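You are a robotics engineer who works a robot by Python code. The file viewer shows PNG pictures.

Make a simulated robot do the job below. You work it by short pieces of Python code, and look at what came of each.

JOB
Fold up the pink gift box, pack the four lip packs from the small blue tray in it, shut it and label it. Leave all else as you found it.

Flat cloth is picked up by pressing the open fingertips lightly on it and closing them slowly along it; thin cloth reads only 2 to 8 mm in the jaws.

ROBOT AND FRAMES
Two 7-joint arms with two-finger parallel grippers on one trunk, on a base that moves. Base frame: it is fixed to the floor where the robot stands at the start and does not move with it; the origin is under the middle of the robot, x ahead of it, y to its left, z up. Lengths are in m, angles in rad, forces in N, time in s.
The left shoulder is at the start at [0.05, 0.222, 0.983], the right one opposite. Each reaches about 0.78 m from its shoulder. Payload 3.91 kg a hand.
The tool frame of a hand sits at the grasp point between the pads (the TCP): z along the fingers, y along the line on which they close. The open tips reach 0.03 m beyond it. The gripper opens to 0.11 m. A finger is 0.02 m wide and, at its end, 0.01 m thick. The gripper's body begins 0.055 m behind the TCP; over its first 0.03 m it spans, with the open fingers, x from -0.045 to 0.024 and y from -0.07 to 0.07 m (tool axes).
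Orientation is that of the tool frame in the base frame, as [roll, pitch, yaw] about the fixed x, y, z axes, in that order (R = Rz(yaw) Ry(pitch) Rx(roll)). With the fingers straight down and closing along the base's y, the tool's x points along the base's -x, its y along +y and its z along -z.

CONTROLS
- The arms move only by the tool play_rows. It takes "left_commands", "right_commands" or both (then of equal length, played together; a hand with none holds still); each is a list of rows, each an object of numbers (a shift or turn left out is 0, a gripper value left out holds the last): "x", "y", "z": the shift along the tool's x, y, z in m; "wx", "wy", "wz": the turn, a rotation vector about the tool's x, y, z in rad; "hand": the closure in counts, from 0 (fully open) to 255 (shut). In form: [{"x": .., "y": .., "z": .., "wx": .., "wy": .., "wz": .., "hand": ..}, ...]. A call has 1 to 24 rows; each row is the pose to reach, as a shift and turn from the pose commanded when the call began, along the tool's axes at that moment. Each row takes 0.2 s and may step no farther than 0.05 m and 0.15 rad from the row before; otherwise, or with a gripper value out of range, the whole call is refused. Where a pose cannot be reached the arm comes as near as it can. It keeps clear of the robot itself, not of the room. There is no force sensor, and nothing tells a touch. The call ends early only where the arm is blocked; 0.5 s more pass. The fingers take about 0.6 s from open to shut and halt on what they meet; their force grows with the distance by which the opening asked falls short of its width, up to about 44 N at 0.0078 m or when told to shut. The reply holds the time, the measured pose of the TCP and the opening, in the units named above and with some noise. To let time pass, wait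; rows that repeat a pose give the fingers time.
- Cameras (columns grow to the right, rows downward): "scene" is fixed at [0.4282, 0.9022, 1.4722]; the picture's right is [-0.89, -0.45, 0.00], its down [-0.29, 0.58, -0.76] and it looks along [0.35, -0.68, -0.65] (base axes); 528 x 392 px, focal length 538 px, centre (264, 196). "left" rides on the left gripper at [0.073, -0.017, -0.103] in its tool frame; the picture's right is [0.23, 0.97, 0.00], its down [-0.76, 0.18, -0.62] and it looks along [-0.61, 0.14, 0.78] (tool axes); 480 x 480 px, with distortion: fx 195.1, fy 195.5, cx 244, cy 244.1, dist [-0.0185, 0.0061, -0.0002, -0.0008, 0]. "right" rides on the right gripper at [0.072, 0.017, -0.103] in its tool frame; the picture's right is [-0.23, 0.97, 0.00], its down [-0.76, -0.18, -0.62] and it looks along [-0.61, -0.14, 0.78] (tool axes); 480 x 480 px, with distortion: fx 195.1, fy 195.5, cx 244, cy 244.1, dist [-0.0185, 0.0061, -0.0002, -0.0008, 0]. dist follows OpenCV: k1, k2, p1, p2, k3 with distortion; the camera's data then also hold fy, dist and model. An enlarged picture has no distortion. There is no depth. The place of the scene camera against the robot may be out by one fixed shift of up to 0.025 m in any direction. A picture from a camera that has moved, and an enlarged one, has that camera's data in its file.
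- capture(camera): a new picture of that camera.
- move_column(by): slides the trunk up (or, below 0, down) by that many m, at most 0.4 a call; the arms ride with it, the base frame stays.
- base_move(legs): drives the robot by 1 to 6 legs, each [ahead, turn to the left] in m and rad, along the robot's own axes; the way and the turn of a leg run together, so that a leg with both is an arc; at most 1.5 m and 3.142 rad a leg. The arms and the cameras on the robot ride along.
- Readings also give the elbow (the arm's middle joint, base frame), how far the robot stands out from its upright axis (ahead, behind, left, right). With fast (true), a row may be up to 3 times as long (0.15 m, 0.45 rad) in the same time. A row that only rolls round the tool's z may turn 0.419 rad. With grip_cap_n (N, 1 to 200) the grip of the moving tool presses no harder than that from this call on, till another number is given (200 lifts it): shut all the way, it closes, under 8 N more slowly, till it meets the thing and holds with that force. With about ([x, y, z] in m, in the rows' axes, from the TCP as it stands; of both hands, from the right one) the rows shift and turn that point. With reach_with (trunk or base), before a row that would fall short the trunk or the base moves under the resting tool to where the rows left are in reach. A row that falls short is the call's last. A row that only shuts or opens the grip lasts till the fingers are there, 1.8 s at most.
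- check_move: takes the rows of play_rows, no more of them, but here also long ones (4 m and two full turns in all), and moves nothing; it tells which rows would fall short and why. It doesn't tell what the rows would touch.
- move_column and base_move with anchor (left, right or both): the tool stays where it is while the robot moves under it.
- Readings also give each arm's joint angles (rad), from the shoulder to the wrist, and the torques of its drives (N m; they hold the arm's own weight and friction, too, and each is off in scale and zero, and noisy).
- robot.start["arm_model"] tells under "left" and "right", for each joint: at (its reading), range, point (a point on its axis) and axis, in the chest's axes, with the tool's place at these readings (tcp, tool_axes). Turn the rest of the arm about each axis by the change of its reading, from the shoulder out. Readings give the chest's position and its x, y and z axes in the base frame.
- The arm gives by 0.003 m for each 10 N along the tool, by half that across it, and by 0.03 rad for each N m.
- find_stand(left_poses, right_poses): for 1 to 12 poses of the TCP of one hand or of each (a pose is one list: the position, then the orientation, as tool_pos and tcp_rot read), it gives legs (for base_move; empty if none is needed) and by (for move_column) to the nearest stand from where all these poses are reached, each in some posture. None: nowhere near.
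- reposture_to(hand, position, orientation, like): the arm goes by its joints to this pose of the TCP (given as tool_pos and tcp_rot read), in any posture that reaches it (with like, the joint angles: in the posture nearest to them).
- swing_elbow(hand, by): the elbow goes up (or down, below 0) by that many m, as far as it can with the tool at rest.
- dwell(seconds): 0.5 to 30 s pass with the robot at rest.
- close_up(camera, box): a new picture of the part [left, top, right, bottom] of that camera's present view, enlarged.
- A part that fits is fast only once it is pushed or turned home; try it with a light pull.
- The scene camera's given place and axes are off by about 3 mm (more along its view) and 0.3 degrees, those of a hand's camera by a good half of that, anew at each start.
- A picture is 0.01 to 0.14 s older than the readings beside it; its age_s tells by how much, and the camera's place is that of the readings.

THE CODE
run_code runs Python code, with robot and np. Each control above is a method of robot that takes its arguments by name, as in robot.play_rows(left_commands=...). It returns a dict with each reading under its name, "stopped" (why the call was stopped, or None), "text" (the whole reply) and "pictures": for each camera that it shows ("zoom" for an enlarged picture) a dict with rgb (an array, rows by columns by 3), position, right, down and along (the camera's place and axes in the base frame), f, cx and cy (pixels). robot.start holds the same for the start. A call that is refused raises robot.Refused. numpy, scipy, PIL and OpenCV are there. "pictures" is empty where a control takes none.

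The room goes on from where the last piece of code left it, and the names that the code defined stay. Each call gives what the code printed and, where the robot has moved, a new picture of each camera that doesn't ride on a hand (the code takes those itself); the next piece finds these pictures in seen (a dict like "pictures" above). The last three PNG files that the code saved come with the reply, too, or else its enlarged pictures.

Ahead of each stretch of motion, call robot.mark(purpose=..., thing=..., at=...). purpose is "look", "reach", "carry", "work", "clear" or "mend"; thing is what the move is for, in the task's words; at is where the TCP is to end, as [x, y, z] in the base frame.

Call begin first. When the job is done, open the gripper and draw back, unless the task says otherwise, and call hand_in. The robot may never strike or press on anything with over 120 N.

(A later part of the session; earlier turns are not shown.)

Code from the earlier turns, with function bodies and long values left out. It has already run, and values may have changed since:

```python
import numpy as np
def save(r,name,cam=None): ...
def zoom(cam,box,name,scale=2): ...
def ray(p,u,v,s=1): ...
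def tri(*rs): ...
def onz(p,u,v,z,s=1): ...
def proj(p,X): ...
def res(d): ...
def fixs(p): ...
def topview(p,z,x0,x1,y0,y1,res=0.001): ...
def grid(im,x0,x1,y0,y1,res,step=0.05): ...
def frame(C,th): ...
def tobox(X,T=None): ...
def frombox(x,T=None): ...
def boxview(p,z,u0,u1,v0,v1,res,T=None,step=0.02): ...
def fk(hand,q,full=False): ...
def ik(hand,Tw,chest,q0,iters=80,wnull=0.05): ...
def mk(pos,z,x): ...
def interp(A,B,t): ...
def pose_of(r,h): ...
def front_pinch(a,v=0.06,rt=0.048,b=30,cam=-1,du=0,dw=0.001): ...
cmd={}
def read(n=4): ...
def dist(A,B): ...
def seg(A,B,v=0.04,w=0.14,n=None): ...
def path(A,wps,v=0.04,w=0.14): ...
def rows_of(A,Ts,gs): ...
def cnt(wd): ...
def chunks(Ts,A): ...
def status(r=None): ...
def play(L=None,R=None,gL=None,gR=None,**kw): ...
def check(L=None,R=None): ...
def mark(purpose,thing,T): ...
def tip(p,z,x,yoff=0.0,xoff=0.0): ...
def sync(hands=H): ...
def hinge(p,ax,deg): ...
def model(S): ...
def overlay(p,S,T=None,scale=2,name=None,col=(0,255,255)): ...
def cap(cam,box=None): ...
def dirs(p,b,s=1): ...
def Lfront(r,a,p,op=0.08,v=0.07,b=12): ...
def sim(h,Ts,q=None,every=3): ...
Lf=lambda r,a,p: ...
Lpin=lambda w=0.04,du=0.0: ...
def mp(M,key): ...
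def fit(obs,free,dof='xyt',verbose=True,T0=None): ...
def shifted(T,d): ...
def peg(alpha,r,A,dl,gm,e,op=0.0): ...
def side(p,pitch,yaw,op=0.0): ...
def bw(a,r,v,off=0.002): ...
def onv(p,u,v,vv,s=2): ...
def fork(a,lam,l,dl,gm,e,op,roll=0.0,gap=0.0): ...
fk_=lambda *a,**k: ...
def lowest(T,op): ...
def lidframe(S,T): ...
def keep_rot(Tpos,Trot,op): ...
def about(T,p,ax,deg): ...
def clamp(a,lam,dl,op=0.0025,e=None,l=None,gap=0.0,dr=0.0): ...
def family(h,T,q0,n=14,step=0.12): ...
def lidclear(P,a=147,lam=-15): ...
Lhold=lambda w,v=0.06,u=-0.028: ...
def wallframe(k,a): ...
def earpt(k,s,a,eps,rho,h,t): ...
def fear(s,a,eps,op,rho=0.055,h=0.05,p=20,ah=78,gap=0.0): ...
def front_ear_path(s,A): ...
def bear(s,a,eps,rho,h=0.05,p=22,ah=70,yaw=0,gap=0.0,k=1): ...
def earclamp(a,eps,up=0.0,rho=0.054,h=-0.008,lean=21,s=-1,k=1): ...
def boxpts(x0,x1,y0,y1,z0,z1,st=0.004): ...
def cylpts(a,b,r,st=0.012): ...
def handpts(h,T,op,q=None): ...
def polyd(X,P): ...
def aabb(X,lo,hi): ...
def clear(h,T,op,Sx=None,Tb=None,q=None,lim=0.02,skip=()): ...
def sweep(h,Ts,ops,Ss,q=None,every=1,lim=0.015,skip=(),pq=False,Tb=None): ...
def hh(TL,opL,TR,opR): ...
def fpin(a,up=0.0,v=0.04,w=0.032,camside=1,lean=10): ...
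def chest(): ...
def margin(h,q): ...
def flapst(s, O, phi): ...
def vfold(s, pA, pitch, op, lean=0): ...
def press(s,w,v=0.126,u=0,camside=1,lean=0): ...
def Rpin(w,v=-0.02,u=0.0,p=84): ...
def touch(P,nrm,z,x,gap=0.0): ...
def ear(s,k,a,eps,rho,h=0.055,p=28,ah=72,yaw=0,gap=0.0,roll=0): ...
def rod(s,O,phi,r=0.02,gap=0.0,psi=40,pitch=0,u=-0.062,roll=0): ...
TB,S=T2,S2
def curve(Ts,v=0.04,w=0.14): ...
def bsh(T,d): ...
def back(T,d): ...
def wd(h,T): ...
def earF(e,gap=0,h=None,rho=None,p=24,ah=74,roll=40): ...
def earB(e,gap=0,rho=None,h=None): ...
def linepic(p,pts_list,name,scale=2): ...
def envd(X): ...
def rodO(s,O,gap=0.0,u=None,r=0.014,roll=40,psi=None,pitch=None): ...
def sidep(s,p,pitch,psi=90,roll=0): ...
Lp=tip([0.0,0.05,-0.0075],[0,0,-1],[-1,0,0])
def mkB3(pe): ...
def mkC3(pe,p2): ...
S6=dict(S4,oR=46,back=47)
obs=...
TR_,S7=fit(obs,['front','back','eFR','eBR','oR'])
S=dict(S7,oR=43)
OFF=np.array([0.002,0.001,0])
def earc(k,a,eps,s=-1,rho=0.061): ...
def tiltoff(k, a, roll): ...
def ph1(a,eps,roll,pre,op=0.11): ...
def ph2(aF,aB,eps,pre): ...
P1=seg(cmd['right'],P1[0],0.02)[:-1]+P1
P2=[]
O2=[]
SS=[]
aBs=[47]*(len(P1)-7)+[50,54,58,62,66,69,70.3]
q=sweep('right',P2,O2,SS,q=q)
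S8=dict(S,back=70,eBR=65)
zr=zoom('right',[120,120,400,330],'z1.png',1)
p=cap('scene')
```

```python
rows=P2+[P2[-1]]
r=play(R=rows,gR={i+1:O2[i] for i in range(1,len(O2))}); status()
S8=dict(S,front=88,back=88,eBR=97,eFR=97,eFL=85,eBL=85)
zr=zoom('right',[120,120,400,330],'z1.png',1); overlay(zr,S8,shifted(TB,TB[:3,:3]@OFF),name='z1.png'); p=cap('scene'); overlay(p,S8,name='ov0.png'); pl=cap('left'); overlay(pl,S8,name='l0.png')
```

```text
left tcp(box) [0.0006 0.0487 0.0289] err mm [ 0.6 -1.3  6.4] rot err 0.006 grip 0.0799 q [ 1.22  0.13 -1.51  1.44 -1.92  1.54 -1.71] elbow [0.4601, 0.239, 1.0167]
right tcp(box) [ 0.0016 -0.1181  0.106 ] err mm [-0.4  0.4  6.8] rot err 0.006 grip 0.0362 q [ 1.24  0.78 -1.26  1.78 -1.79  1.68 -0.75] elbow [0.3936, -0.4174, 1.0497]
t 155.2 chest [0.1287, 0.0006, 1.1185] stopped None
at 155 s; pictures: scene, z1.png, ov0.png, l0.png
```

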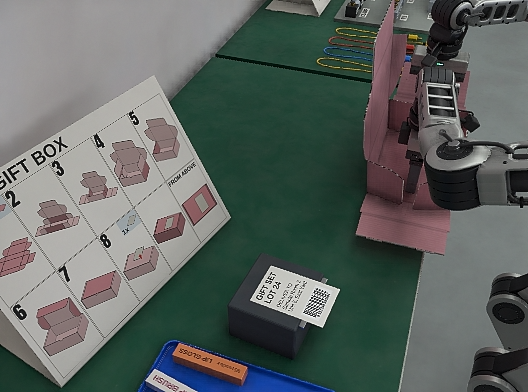

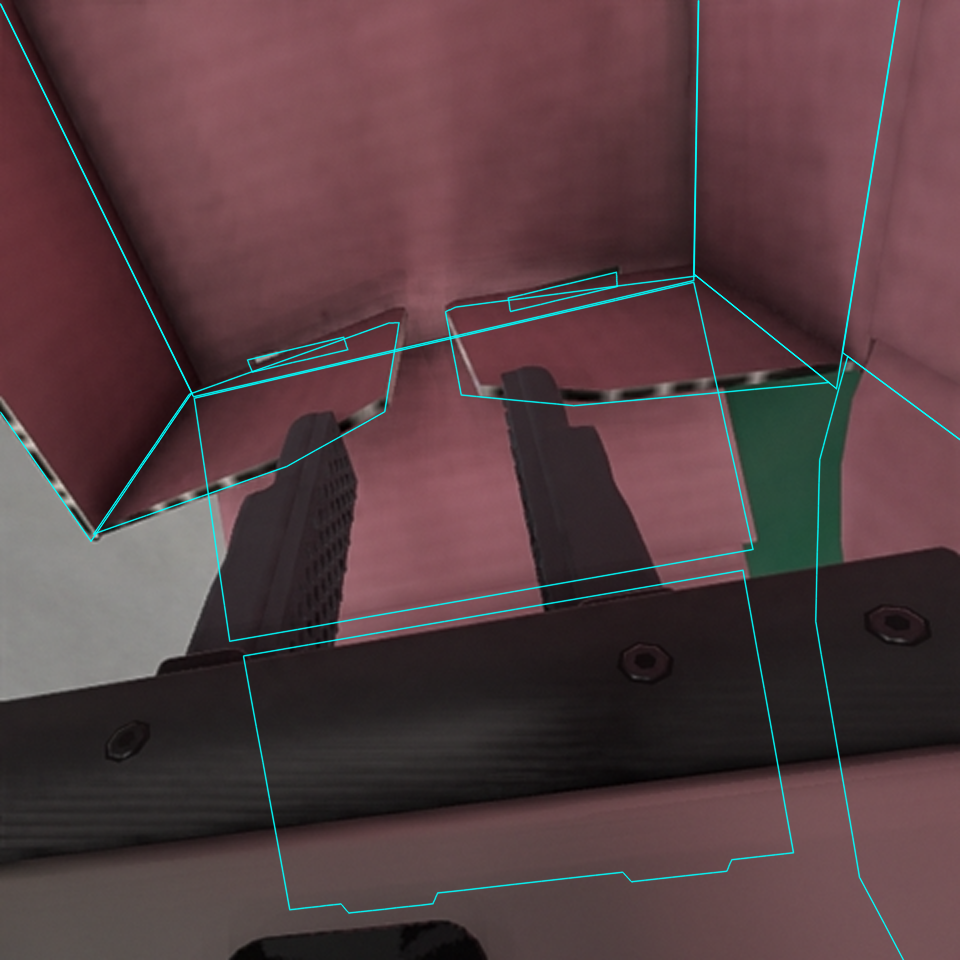

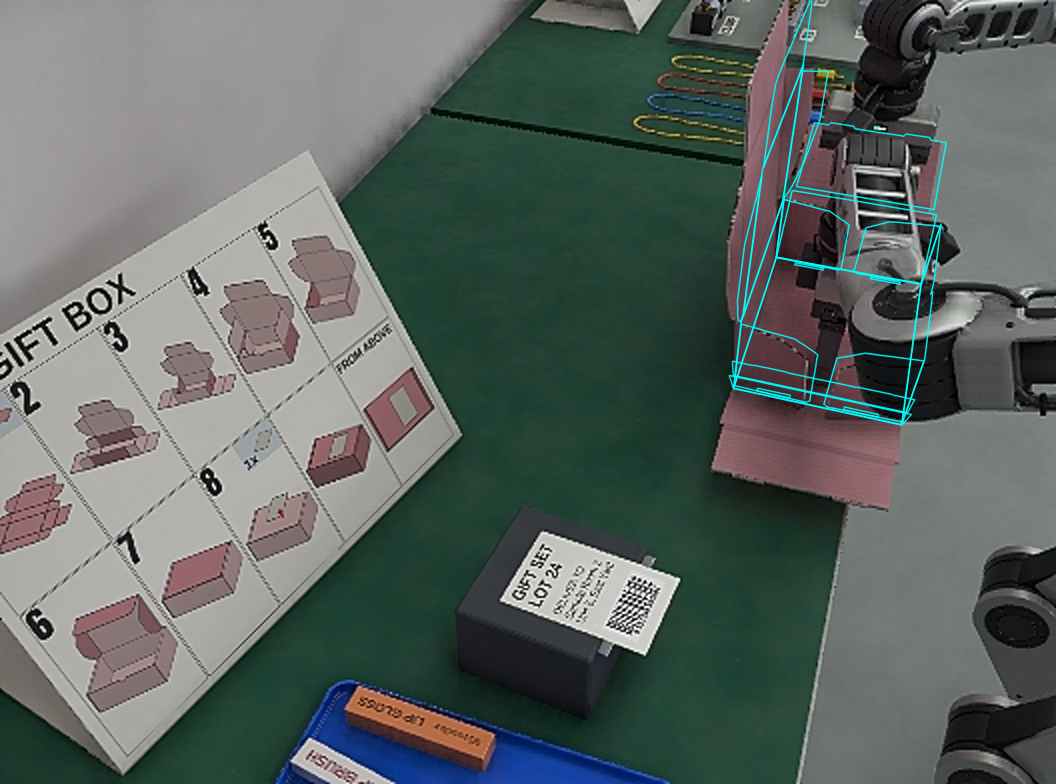

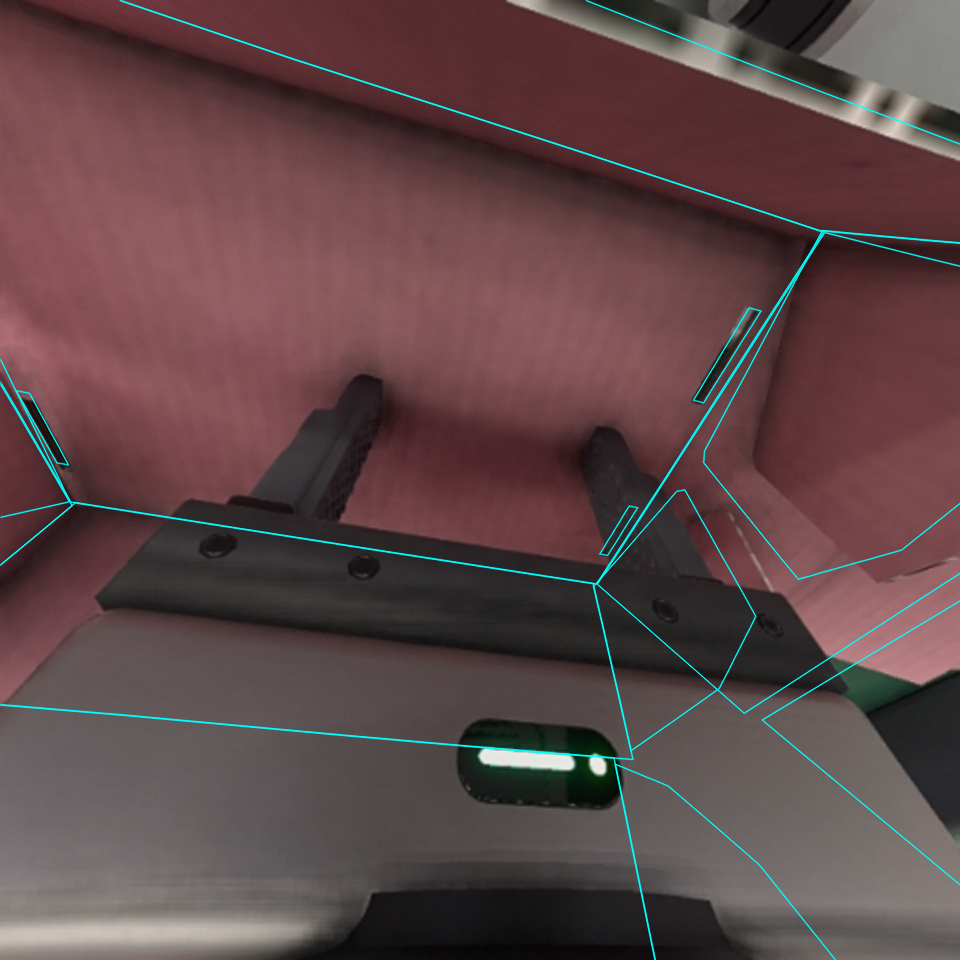

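```python
Lw=sidep(1,[0,0.215,0.15],58,86,0)
Lr=curve([cmd['left'],bsh(Lp,[0,0,0.03]),bsh(Lp,[0,0.008,0.118]),Lw],[0.025,0.045,0.04])
Rr=[];Or=[]
for t in np.linspace(0,1,7)[1:]:
    T,o=ph2(89-18*t,89-14*t,97,0.006-0.001*t); Rr.append(T);Or.append(o)
print(np.round(Or,4),len(Lr))
S9=dict(S,front=88,back=85,eFL=72,eBL=72,oL=22,eFR=97,eBR=97)
sweep('left',Lr,[0.08]*5+[0.0]*(len(Lr)-5),S9,skip=('floor',))
print([round(hh(a,0.08,cmd['right'],0.04),3) for a in Lr[:6]])
c=check(L=Lr,R=Rr); assert 'every row' in c['text']
mark('mend','left side flap of the pink gift box',Lw)
r=play(L=Lr,R=Rr,gL={6:0.0},gR={i:o for i,o in enumerate(Or)}); status()
S9.update(front=71,back=72,oL=33)
p=cap('scene'); overlay(p,S9,name='ov0.png'); pl=cap('left'); overlay(pl,S9,name='l0.png'); zr=zoom('right',[120,120,400,330],'z1.png',1); overlay(zr,S9,shifted(TB,TB[:3,:3]@OFF),name='z1.png')
```

```text
[0.0441 0.0513 0.0587 0.0663 0.0741 0.082 ] 10
left 10 rows; q min [ 1.26  0.14 -1.53  1.45 -1.88  1.17 -1.99] max [ 1.53  1.08 -1.3   2.08 -1.41  1.61 -1.64] end [ 1.34  1.08 -1.3   2.08 -1.41  1.17 -1.99]
    {'f+:table': (np.float64(11.5), 0), 'f-:table': (np.float64(11.5), 0)}
[np.float64(0.005), np.float64(0.007), np.float64(0.008), np.float64(0.012), np.float64(0.024), np.float64(0.044)]
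every row is in reach
left tcp(box) [-0.0006  0.229   0.1745] err mm [ 0.5 -1.9 -0.9] rot err 0.005 grip 0.044 q [ 1.08  1.01 -0.98  2.08 -1.5   1.32 -1.97] elbow [0.3347, 0.4668, 1.0466]
right tcp(box) [-0.0014 -0.1181  0.1179] err mm [-1.1  0.5  5.7] rot err 0.006 grip 0.0816 q [ 1.26  0.78 -1.26  1.78 -1.76  1.72 -0.75] elbow [0.3977, -0.419, 1.0545]
t 157.7 chest [0.1291, -0.0002, 1.119] stopped None
at 159 s; pictures: scene, ov0.png, l0.png, z1.png
```

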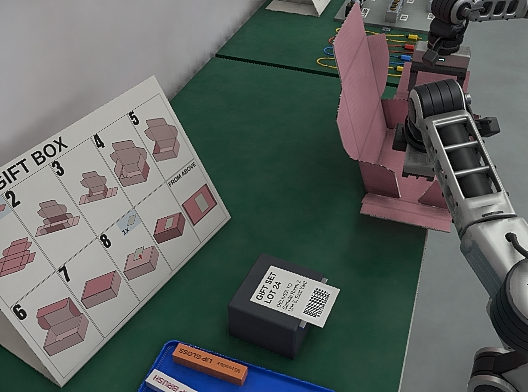

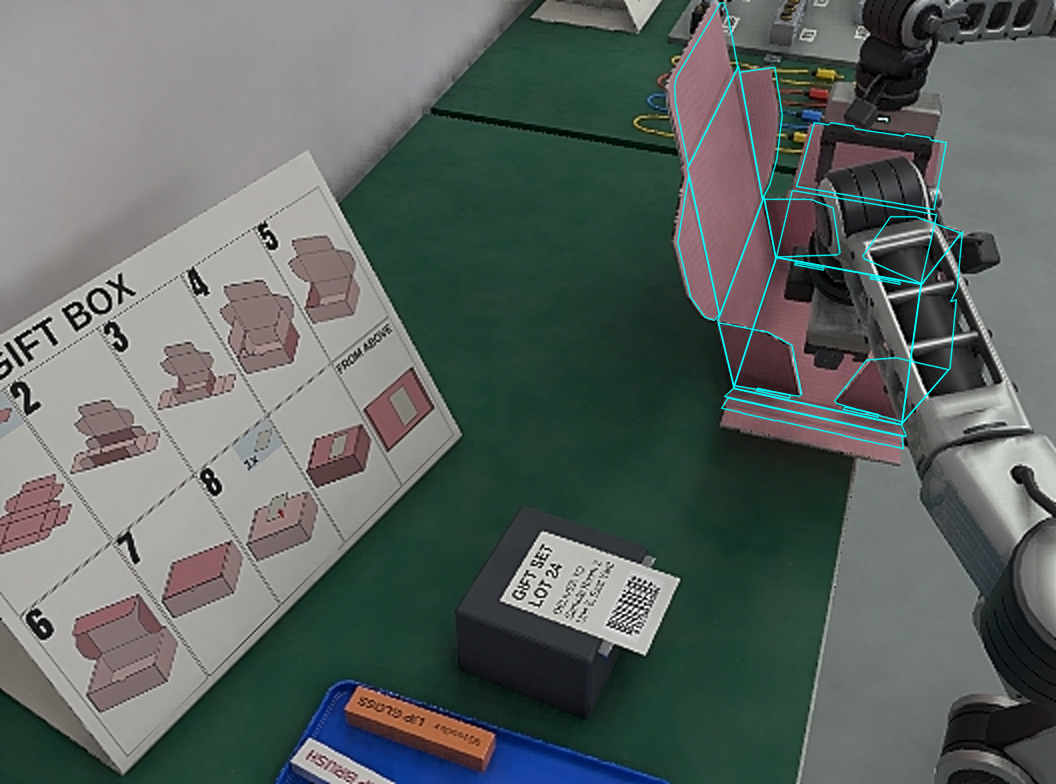

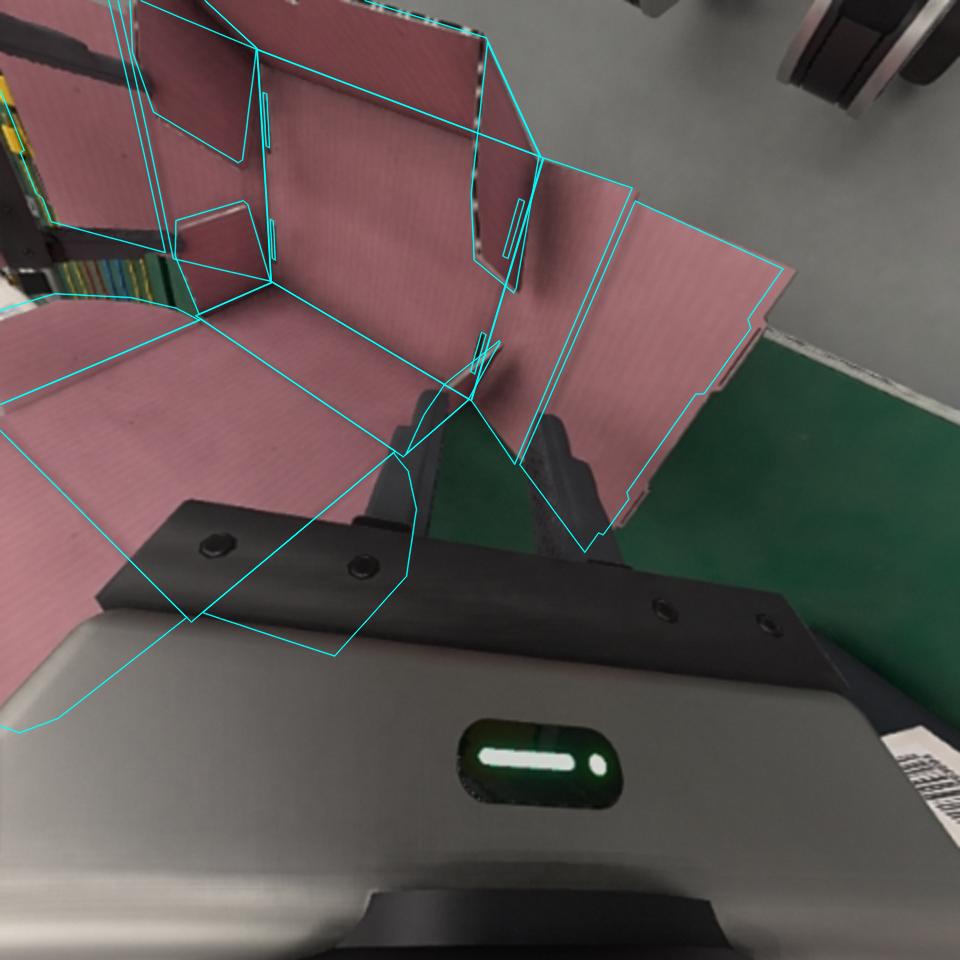

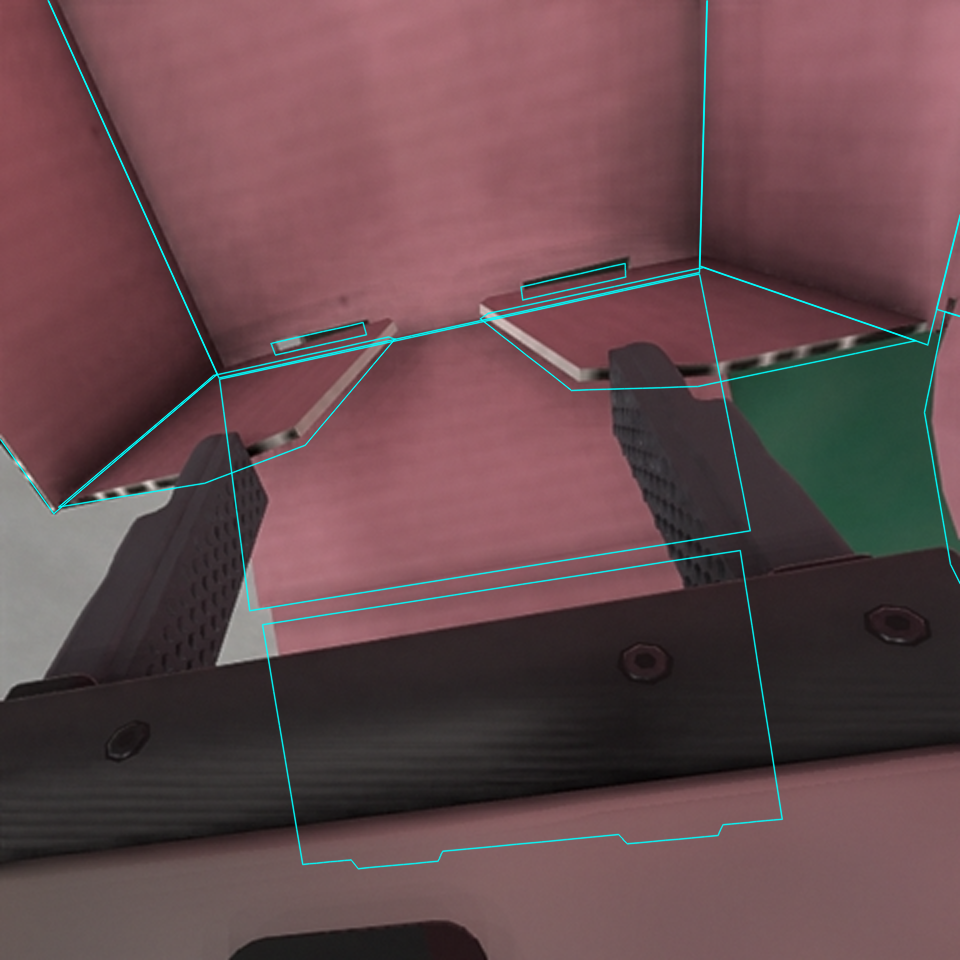

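```python
obs=[(pl,('iL',1),795,271),(pl,('oL',1),634,191),(pl,('floor',1),541,157),(pl,('floor',2),470,400),(pl,('front',6),541,157),(pl,('front',5),484,36),(pl,('eFL',2),514,292),(pl,('eFL',3),478,257)]
S=S9; TL_,S10=fit(obs,['oL','iL','front','eFL'])
RV=0.045
def vpose(s,O,phi,pitch,op,gap=0.0,psi=90,u=0.0,r=RV,off=(0,0,0)):
    I_,_=flapst(s,O,phi); ps,pt=np.radians([psi,pitch]); z=np.array([np.cos(ps)*np.cos(pt),-s*np.sin(ps)*np.cos(pt),-np.sin(pt)])
    x=np.array([-np.sin(ps),-s*np.cos(ps),0]); up=np.cross(z,x); up*=np.sign(up@[0,-s,1.0]); nrm=I_(0,-1)-I_(0,0)
    c=I_(r,0.002,u)-nrm*(0.005*abs(up@nrm)+0.01*abs(x@nrm)+gap)
    return tip(c-up*(op/2+0.005)+np.array(off),z,x)
def vclose(s,phi,O=89,r=RV,u=0.0,off=(0,0,0),dz=0.0,slack=0.0):
    I_,O_=flapst(s,O,phi); a=I_(r,0.002,u); b=O_(r,0.002,u); y=a-b; L=np.linalg.norm(y); y/=L
    z=np.cross(y,[1,0,0]); z*=-np.sign(z[2])
    return tip((a+b)/2+np.array(off)+dz*z,z,[-1,0,0]),L+slack
e0=vpose(1,30,0,16,0.0,gap=0.011,psi=78)
A5=curve([cmd['left'],sidep(1,[-0.003,0.298,0.112],32,80,0),sidep(1,[-0.005,0.308,0.066],18,78,0),e0],[0.04,0.03,0.025])
st1=[(31,0,16,0.0,78),(37,2,16,0.0,79),(45,6,17,0.012,81),(54,11,19,0.026,83),(63,17,22,0.04,85),(72,23,25,0.052,87),(80,29,28,0.062,89),(86,35,31,0.07,90)]
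B5=[vpose(1,O,ph,pt,op,psi=ps) for O,ph,pt,op,ps in st1]
q=sweep('left',A5,0.0,dict(S,oL=30),lim=0.025)
q=sweep('left',B5,[x[3] for x in st1],[dict(S,oL=x[0],iL=x[1],eFL=max(72,x[0]),eBL=max(72,x[0])) for x in st1],q=q,lim=0.02)
SU=dict(S,front=88,back=87,eFL=89,eBL=89,oL=89)
st2=[(88,46,34,0.078),(89,58,37,0.082),(89,70,40,0.084),(89,81,43,0.082),(89,90,45,0.076)]
C5=[vpose(1,O,ph,pt,op,r=RV) for O,ph,pt,op in st2]
q=sweep('left',C5,[x[3] for x in st2],[dict(SU,oL=x[0],iL=x[1]) for x in st2],q=q)
phs=[98,107,116,125,134,143,152,160,167,173,178]
D5=[vclose(1,ph) for ph in phs]; print(np.round([d[1] for d in D5],4)); print(np.round(tobox(vclose(1,90)[0][:3,3]),4),np.round(vclose(1,90)[1],4),np.round(tobox(C5[-1][:3,3]),4))
q=sweep('left',[d[0] for d in D5],[d[1] for d in D5],[dict(SU,iL=ph) for ph in phs],q=q)
print(round(hh(D5[-1][0],0.01,P2[-1],0.036),3))
check(L=A5+B5); check(L=A5[1::2]+B5[1::2]+C5+[d[0] for d in D5])
```

```text
{'x': np.float64(0.7), 'y': np.float64(-0.5), 't': np.float64(0.2)} {'oL': np.float64(30.8), 'iL': np.float64(-52.2), 'front': np.float64(70.3), 'eFL': np.float64(70.4)} res mm [0.8 0.8 0.2 0.3 1.1 0.4 0.7 0.8]
centre [ 0.5608 -0.0796  0.783 ] yaw 7.538652055743283
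  ik 3 [0.    0.026] [ 0.38  1.46 -0.75  1.98 -0.68  0.73 -2.99]
  ik 4 [0.    0.025] [-0.19  1.13 -0.1   1.88 -0.89  0.92 -2.99]
left 8 rows; q min [-0.2   0.67 -0.91  1.8  -1.37  0.73 -2.99] max [ 0.93  1.46  0.05  2.1  -0.68  1.14 -2.16] end [-0.12  0.67 -0.01  1.82 -1.25  1.12 -2.92]
    {'body:table': (np.float64(11.8), 7), 'f+:iL': (np.float64(22.7), 7), 'f-:iL': (np.float64(11.3), 7)}
left 8 rows; q min [-0.12  0.55 -0.38  1.86 -1.69  1.14 -2.86] max [ 0.35  0.65  0.02  1.97 -1.3   1.29 -2.39] end [ 0.35  0.55 -0.38  1.94 -1.69  1.29 -2.39]
    {'f+:iL': (np.float64(11.2), 1), 'f+:oL': (np.float64(17.2), 7), 'f-:iL': (np.float64(0.6), 0)}
left 5 rows; q min [ 0.39  0.52 -0.59  1.92 -1.9   1.3  -2.34] max [ 0.51  0.54 -0.43  1.94 -1.74  1.36 -2.2 ] end [ 0.51  0.52 -0.59  1.92 -1.9   1.36 -2.2 ]
    {'f+:eBL': (np.float64(11.2), 4), 'f+:eFL': (np.float64(11.2), 4), 'f+:oL': (np.float64(9.4), 4), 'f-:iL': (np.float64(2.0), 0)}
[0.0676 0.0622 0.0566 0.0506 0.0443 0.0379 0.0312 0.0251 0.0197 0.015  0.0111]
[-0.      0.1278  0.0854] 0.072 [-0.      0.1329  0.0847]
left 11 rows; q min [ 0.55  0.41 -1.36  1.74 -2.03  1.4  -2.15] max [ 1.18  0.5  -0.63  1.92 -1.91  1.65 -1.74] end [ 1.18  0.41 -1.36  1.74 -1.91  1.65 -1.74]
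    {'f+:eBL': (np.float64(3.9), 10), 'f+:eFL': (np.float64(3.8), 3), 'f+:iL': (np.float64(8.3), 10), 'f+:oL': (np.float64(2.0), 7), 'f-:eBL': (np.float64(6.2), 10), 'f-:eFL': (np.float64(6.2), 10), 'f-:iL': (np.float64(2.0), 4), 'f-:oL': (np.float64(8.3), 10)}
0.088
every row is in reach
every row is in reach
at 159 s; pictures: scene
```

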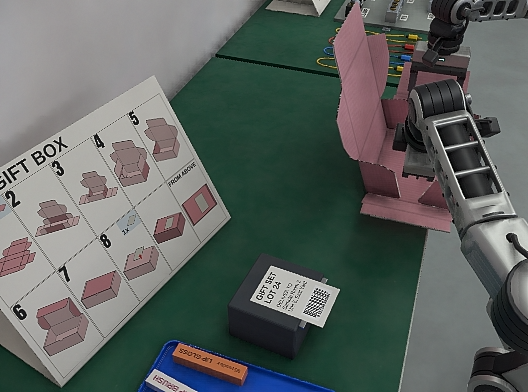

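```python
A5=curve([cmd['left'],sidep(1,[-0.003,0.298,0.112],32,80,10),sidep(1,[-0.005,0.308,0.066],18,78,8),e0],[0.04,0.03,0.025])
c=check(L=A5+B5); assert 'every row' in c['text']
mark('work','left side wall of the pink gift box',B5[-1])
n=len(A5)
r=play(L=A5+B5,gL={n+i:x[3] for i,x in enumerate(st1) if x[3]>0},grip_cap_n=200); status()
S11=dict(S,front=70,back=71,oL=86,iL=35,eFL=88,eBL=88)
p=cap('scene'); overlay(p,S11,name='ov0.png'); pl=cap('left'); overlay(pl,S11,name='l0.png'); zr=zoom('right',[120,120,400,330],'z1.png',1); overlay(zr,S11,shifted(TB,TB[:3,:3]@OFF),name='z1.png')
```

```text
every row is in reach
left tcp(box) [0.0003 0.1591 0.1096] err mm [ 0.3  1.2 -0. ] rot err 0.007 grip 0.0696 q [ 0.5   0.77 -0.65  1.95 -1.52  1.02 -2.38] elbow [0.2994, 0.4181, 0.9319]
right tcp(box) [-0.0013 -0.1181  0.1179] err mm [-1.   0.5  5.7] rot err 0.009 grip 0.0816 q [ 1.26  0.78 -1.26  1.78 -1.76  1.72 -0.75] elbow [0.3977, -0.419, 1.0545]
t 163.0 chest [0.1294, 0.0005, 1.1186] stopped None
at 163 s; pictures: scene, ov0.png, l0.png, z1.png
```

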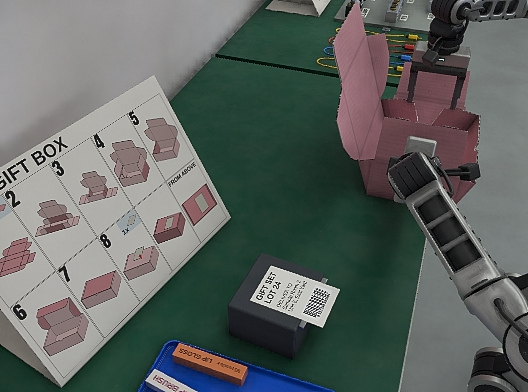

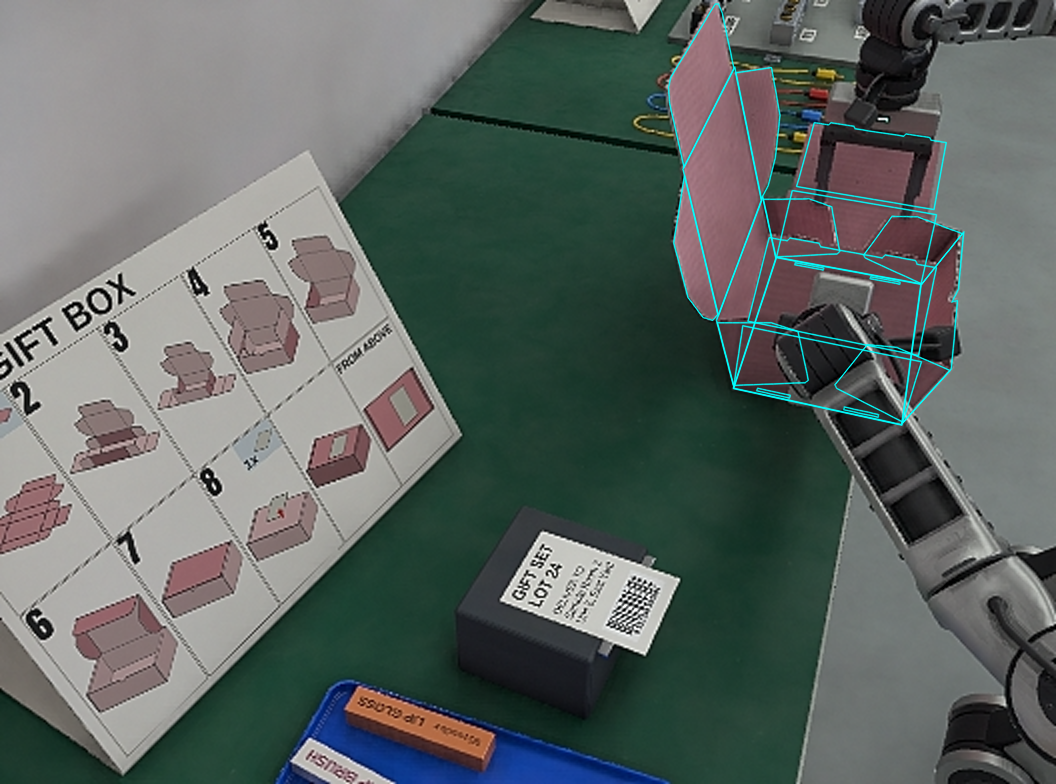

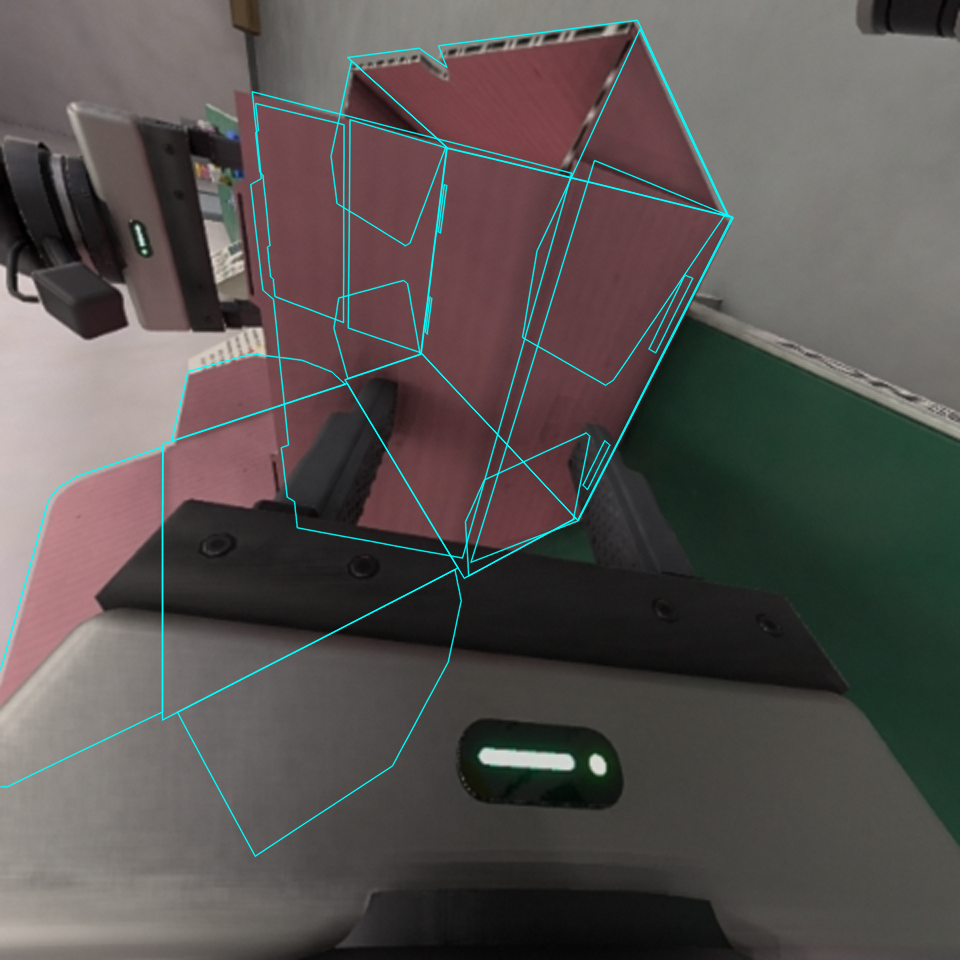

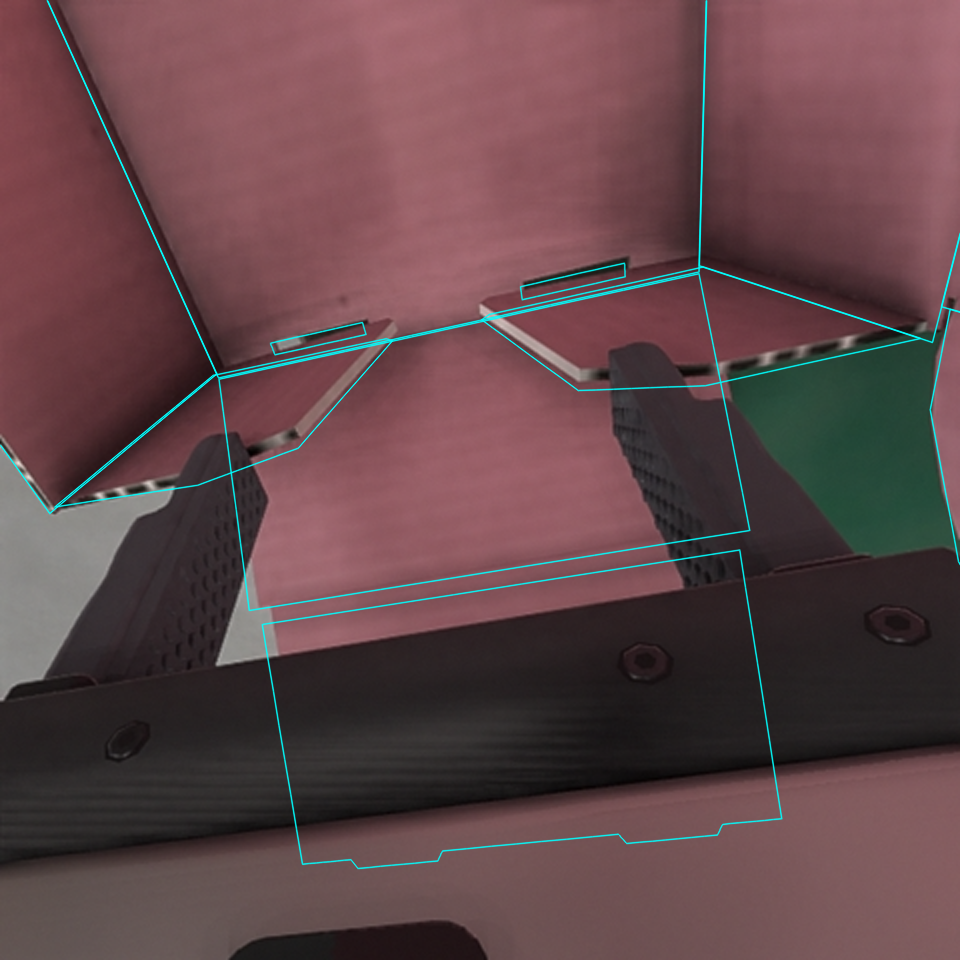

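```python
Rr=[];Or=[]
for t in np.linspace(0,1,10)[1:]:
    T,o=ph2(71+18*t,75+15.5*t,97+1.5*t,0.005+0.0015*t); Rr.append(T);Or.append(o)
print(np.round(Or,4))
mark('work','front and back walls of the pink gift box',Rr[-1])
r=play(R=Rr+[Rr[-1]],gR={i+1:o for i,o in enumerate(Or)}); status()
S11=dict(S,front=88,back=87,oL=89,iL=29,eFL=90,eBL=90,eFR=101,eBR=101)
p=cap('scene'); overlay(p,S11,name='ov0.png'); pl=cap('left'); overlay(pl,S11,name='l0.png'); zr=zoom('right',[120,120,400,330],'z1.png',1); overlay(zr,S11,shifted(TB,TB[:3,:3]@OFF),name='z1.png')
```

```text
[0.0765 0.071  0.0657 0.0604 0.0552 0.0502 0.0452 0.0404 0.0357]
left tcp(box) [-0.0003  0.1598  0.1092] err mm [-0.3  1.9 -0.4] rot err 0.007 grip 0.0696 q [ 0.5   0.77 -0.65  1.95 -1.52  1.02 -2.38] elbow [0.3018, 0.4205, 0.9315]
right tcp(box) [ 0.0009 -0.116   0.1054] err mm [-1.1  0.9  7.4] rot err 0.005 grip 0.0346 q [ 1.24  0.76 -1.27  1.75 -1.77  1.7  -0.76] elbow [0.3953, -0.4134, 1.0497]
t 165.2 chest [0.129, 0.0008, 1.1186] stopped None
at 165 s; pictures: scene, ov0.png, l0.png, z1.png
```

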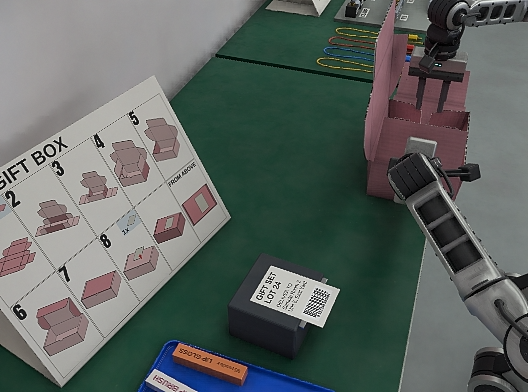

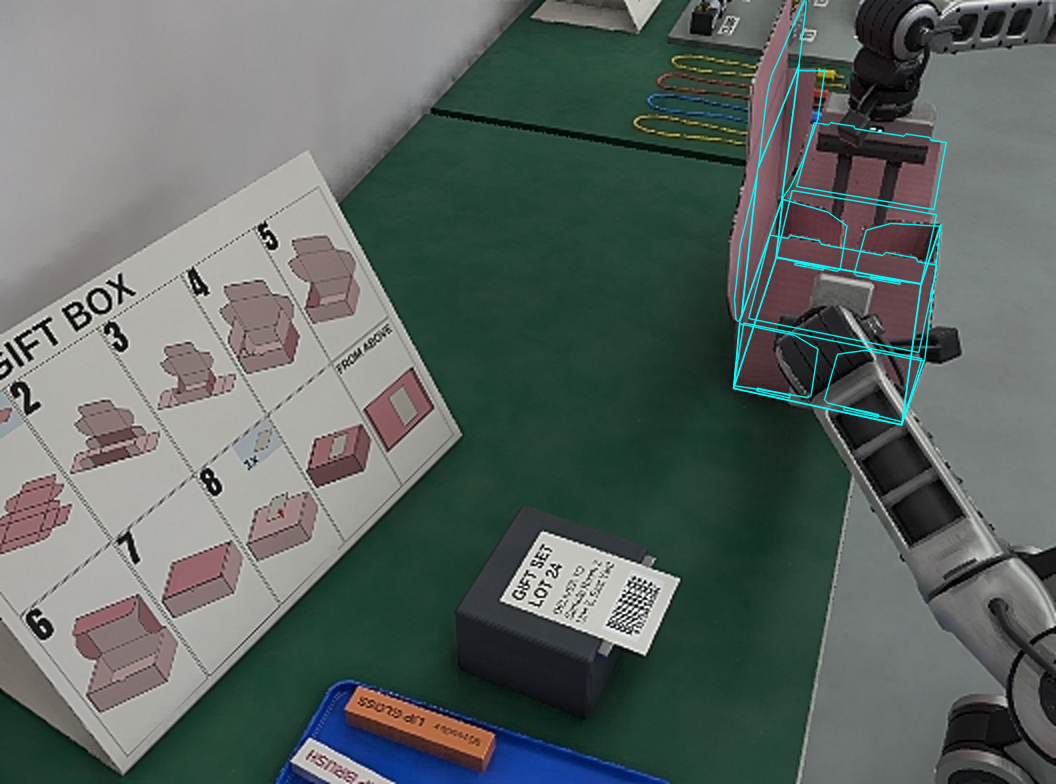

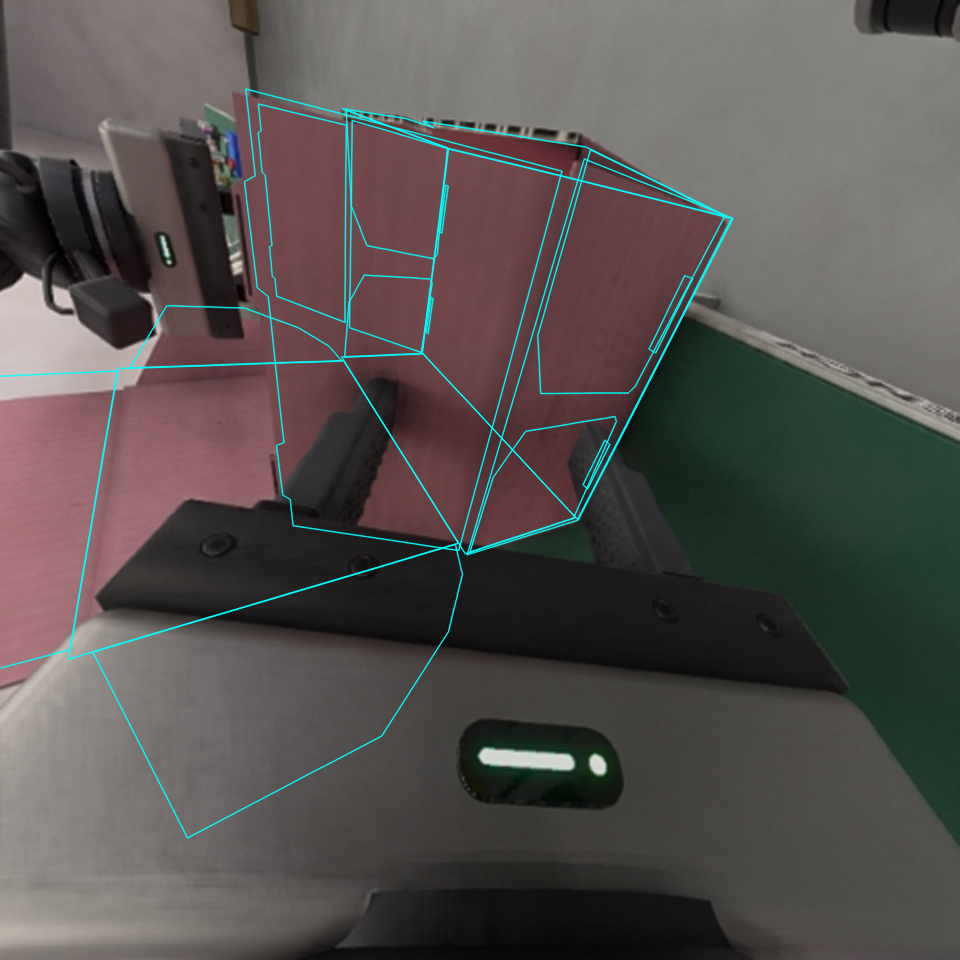

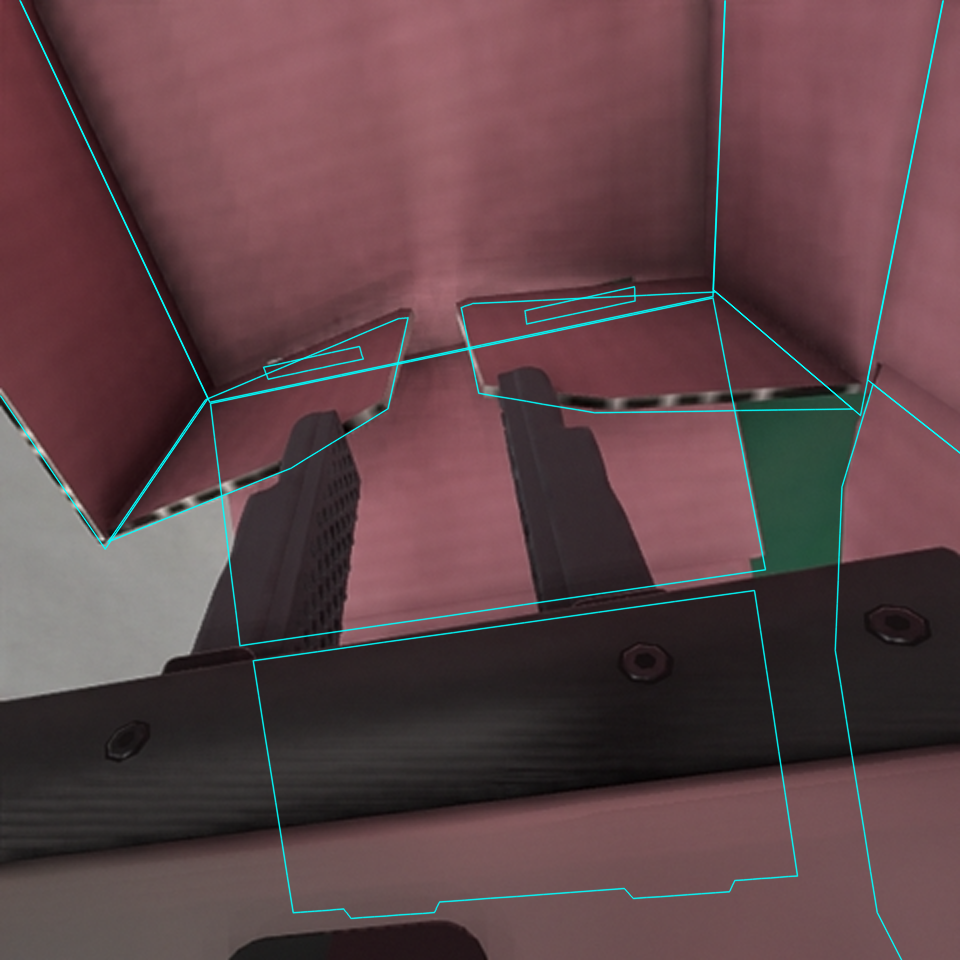

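```python
RV=0.044
st2=[(89,42,33,0.076),(89,54,36,0.080),(89,66,39,0.080),(89,78,42,0.076)]
C5=[vpose(1,O,ph,pt,op,r=RV) for O,ph,pt,op in st2]
phs=[90,99,108,117,126,135,144]
D5=[vclose(1,ph,O=89.5,r=RV) for ph in phs]
rows=C5+[d[0] for d in D5]; ops=[x[3] for x in st2]+[d[1] for d in D5]; print(np.round(ops,4))
g={0:0.076,1:0.080}; g.update({i+1:o for i,o in enumerate(ops) if i>=3})
mark('work','left side wall of the pink gift box',rows[-1])
r=play(L=rows+[rows[-1]],gL=g); status()
S11.update(oL=89.5,iL=144,back=86)
p=cap('scene'); overlay(p,S11,name='ov0.png'); pl=cap('left'); overlay(pl,S11,name='l0.png'); zl=zoom('left',[140,40,380,280],'z1.png',2)
```

```text
[0.076  0.08   0.08   0.076  0.0706 0.0657 0.0605 0.0549 0.049  0.0429 0.0365]
left tcp(box) [-0.0018  0.1226  0.0759] err mm [-1.8 -0.5  2. ] rot err 0.003 grip 0.0347 q [ 0.93  0.49 -1.06  1.84 -1.98  1.56 -1.87] elbow [0.4046, 0.347, 0.9627]
right tcp(box) [-0.0002 -0.1157  0.1045] err mm [-2.2  1.3  6.5] rot err 0.003 grip 0.0338 q [ 1.24  0.76 -1.27  1.75 -1.77  1.7  -0.76] elbow [0.3971, -0.414, 1.0466]
t 168.5 chest [0.1289, 0.0007, 1.1186] stopped None
at 169 s; pictures: scene, ov0.png, l0.png, z1.png
```

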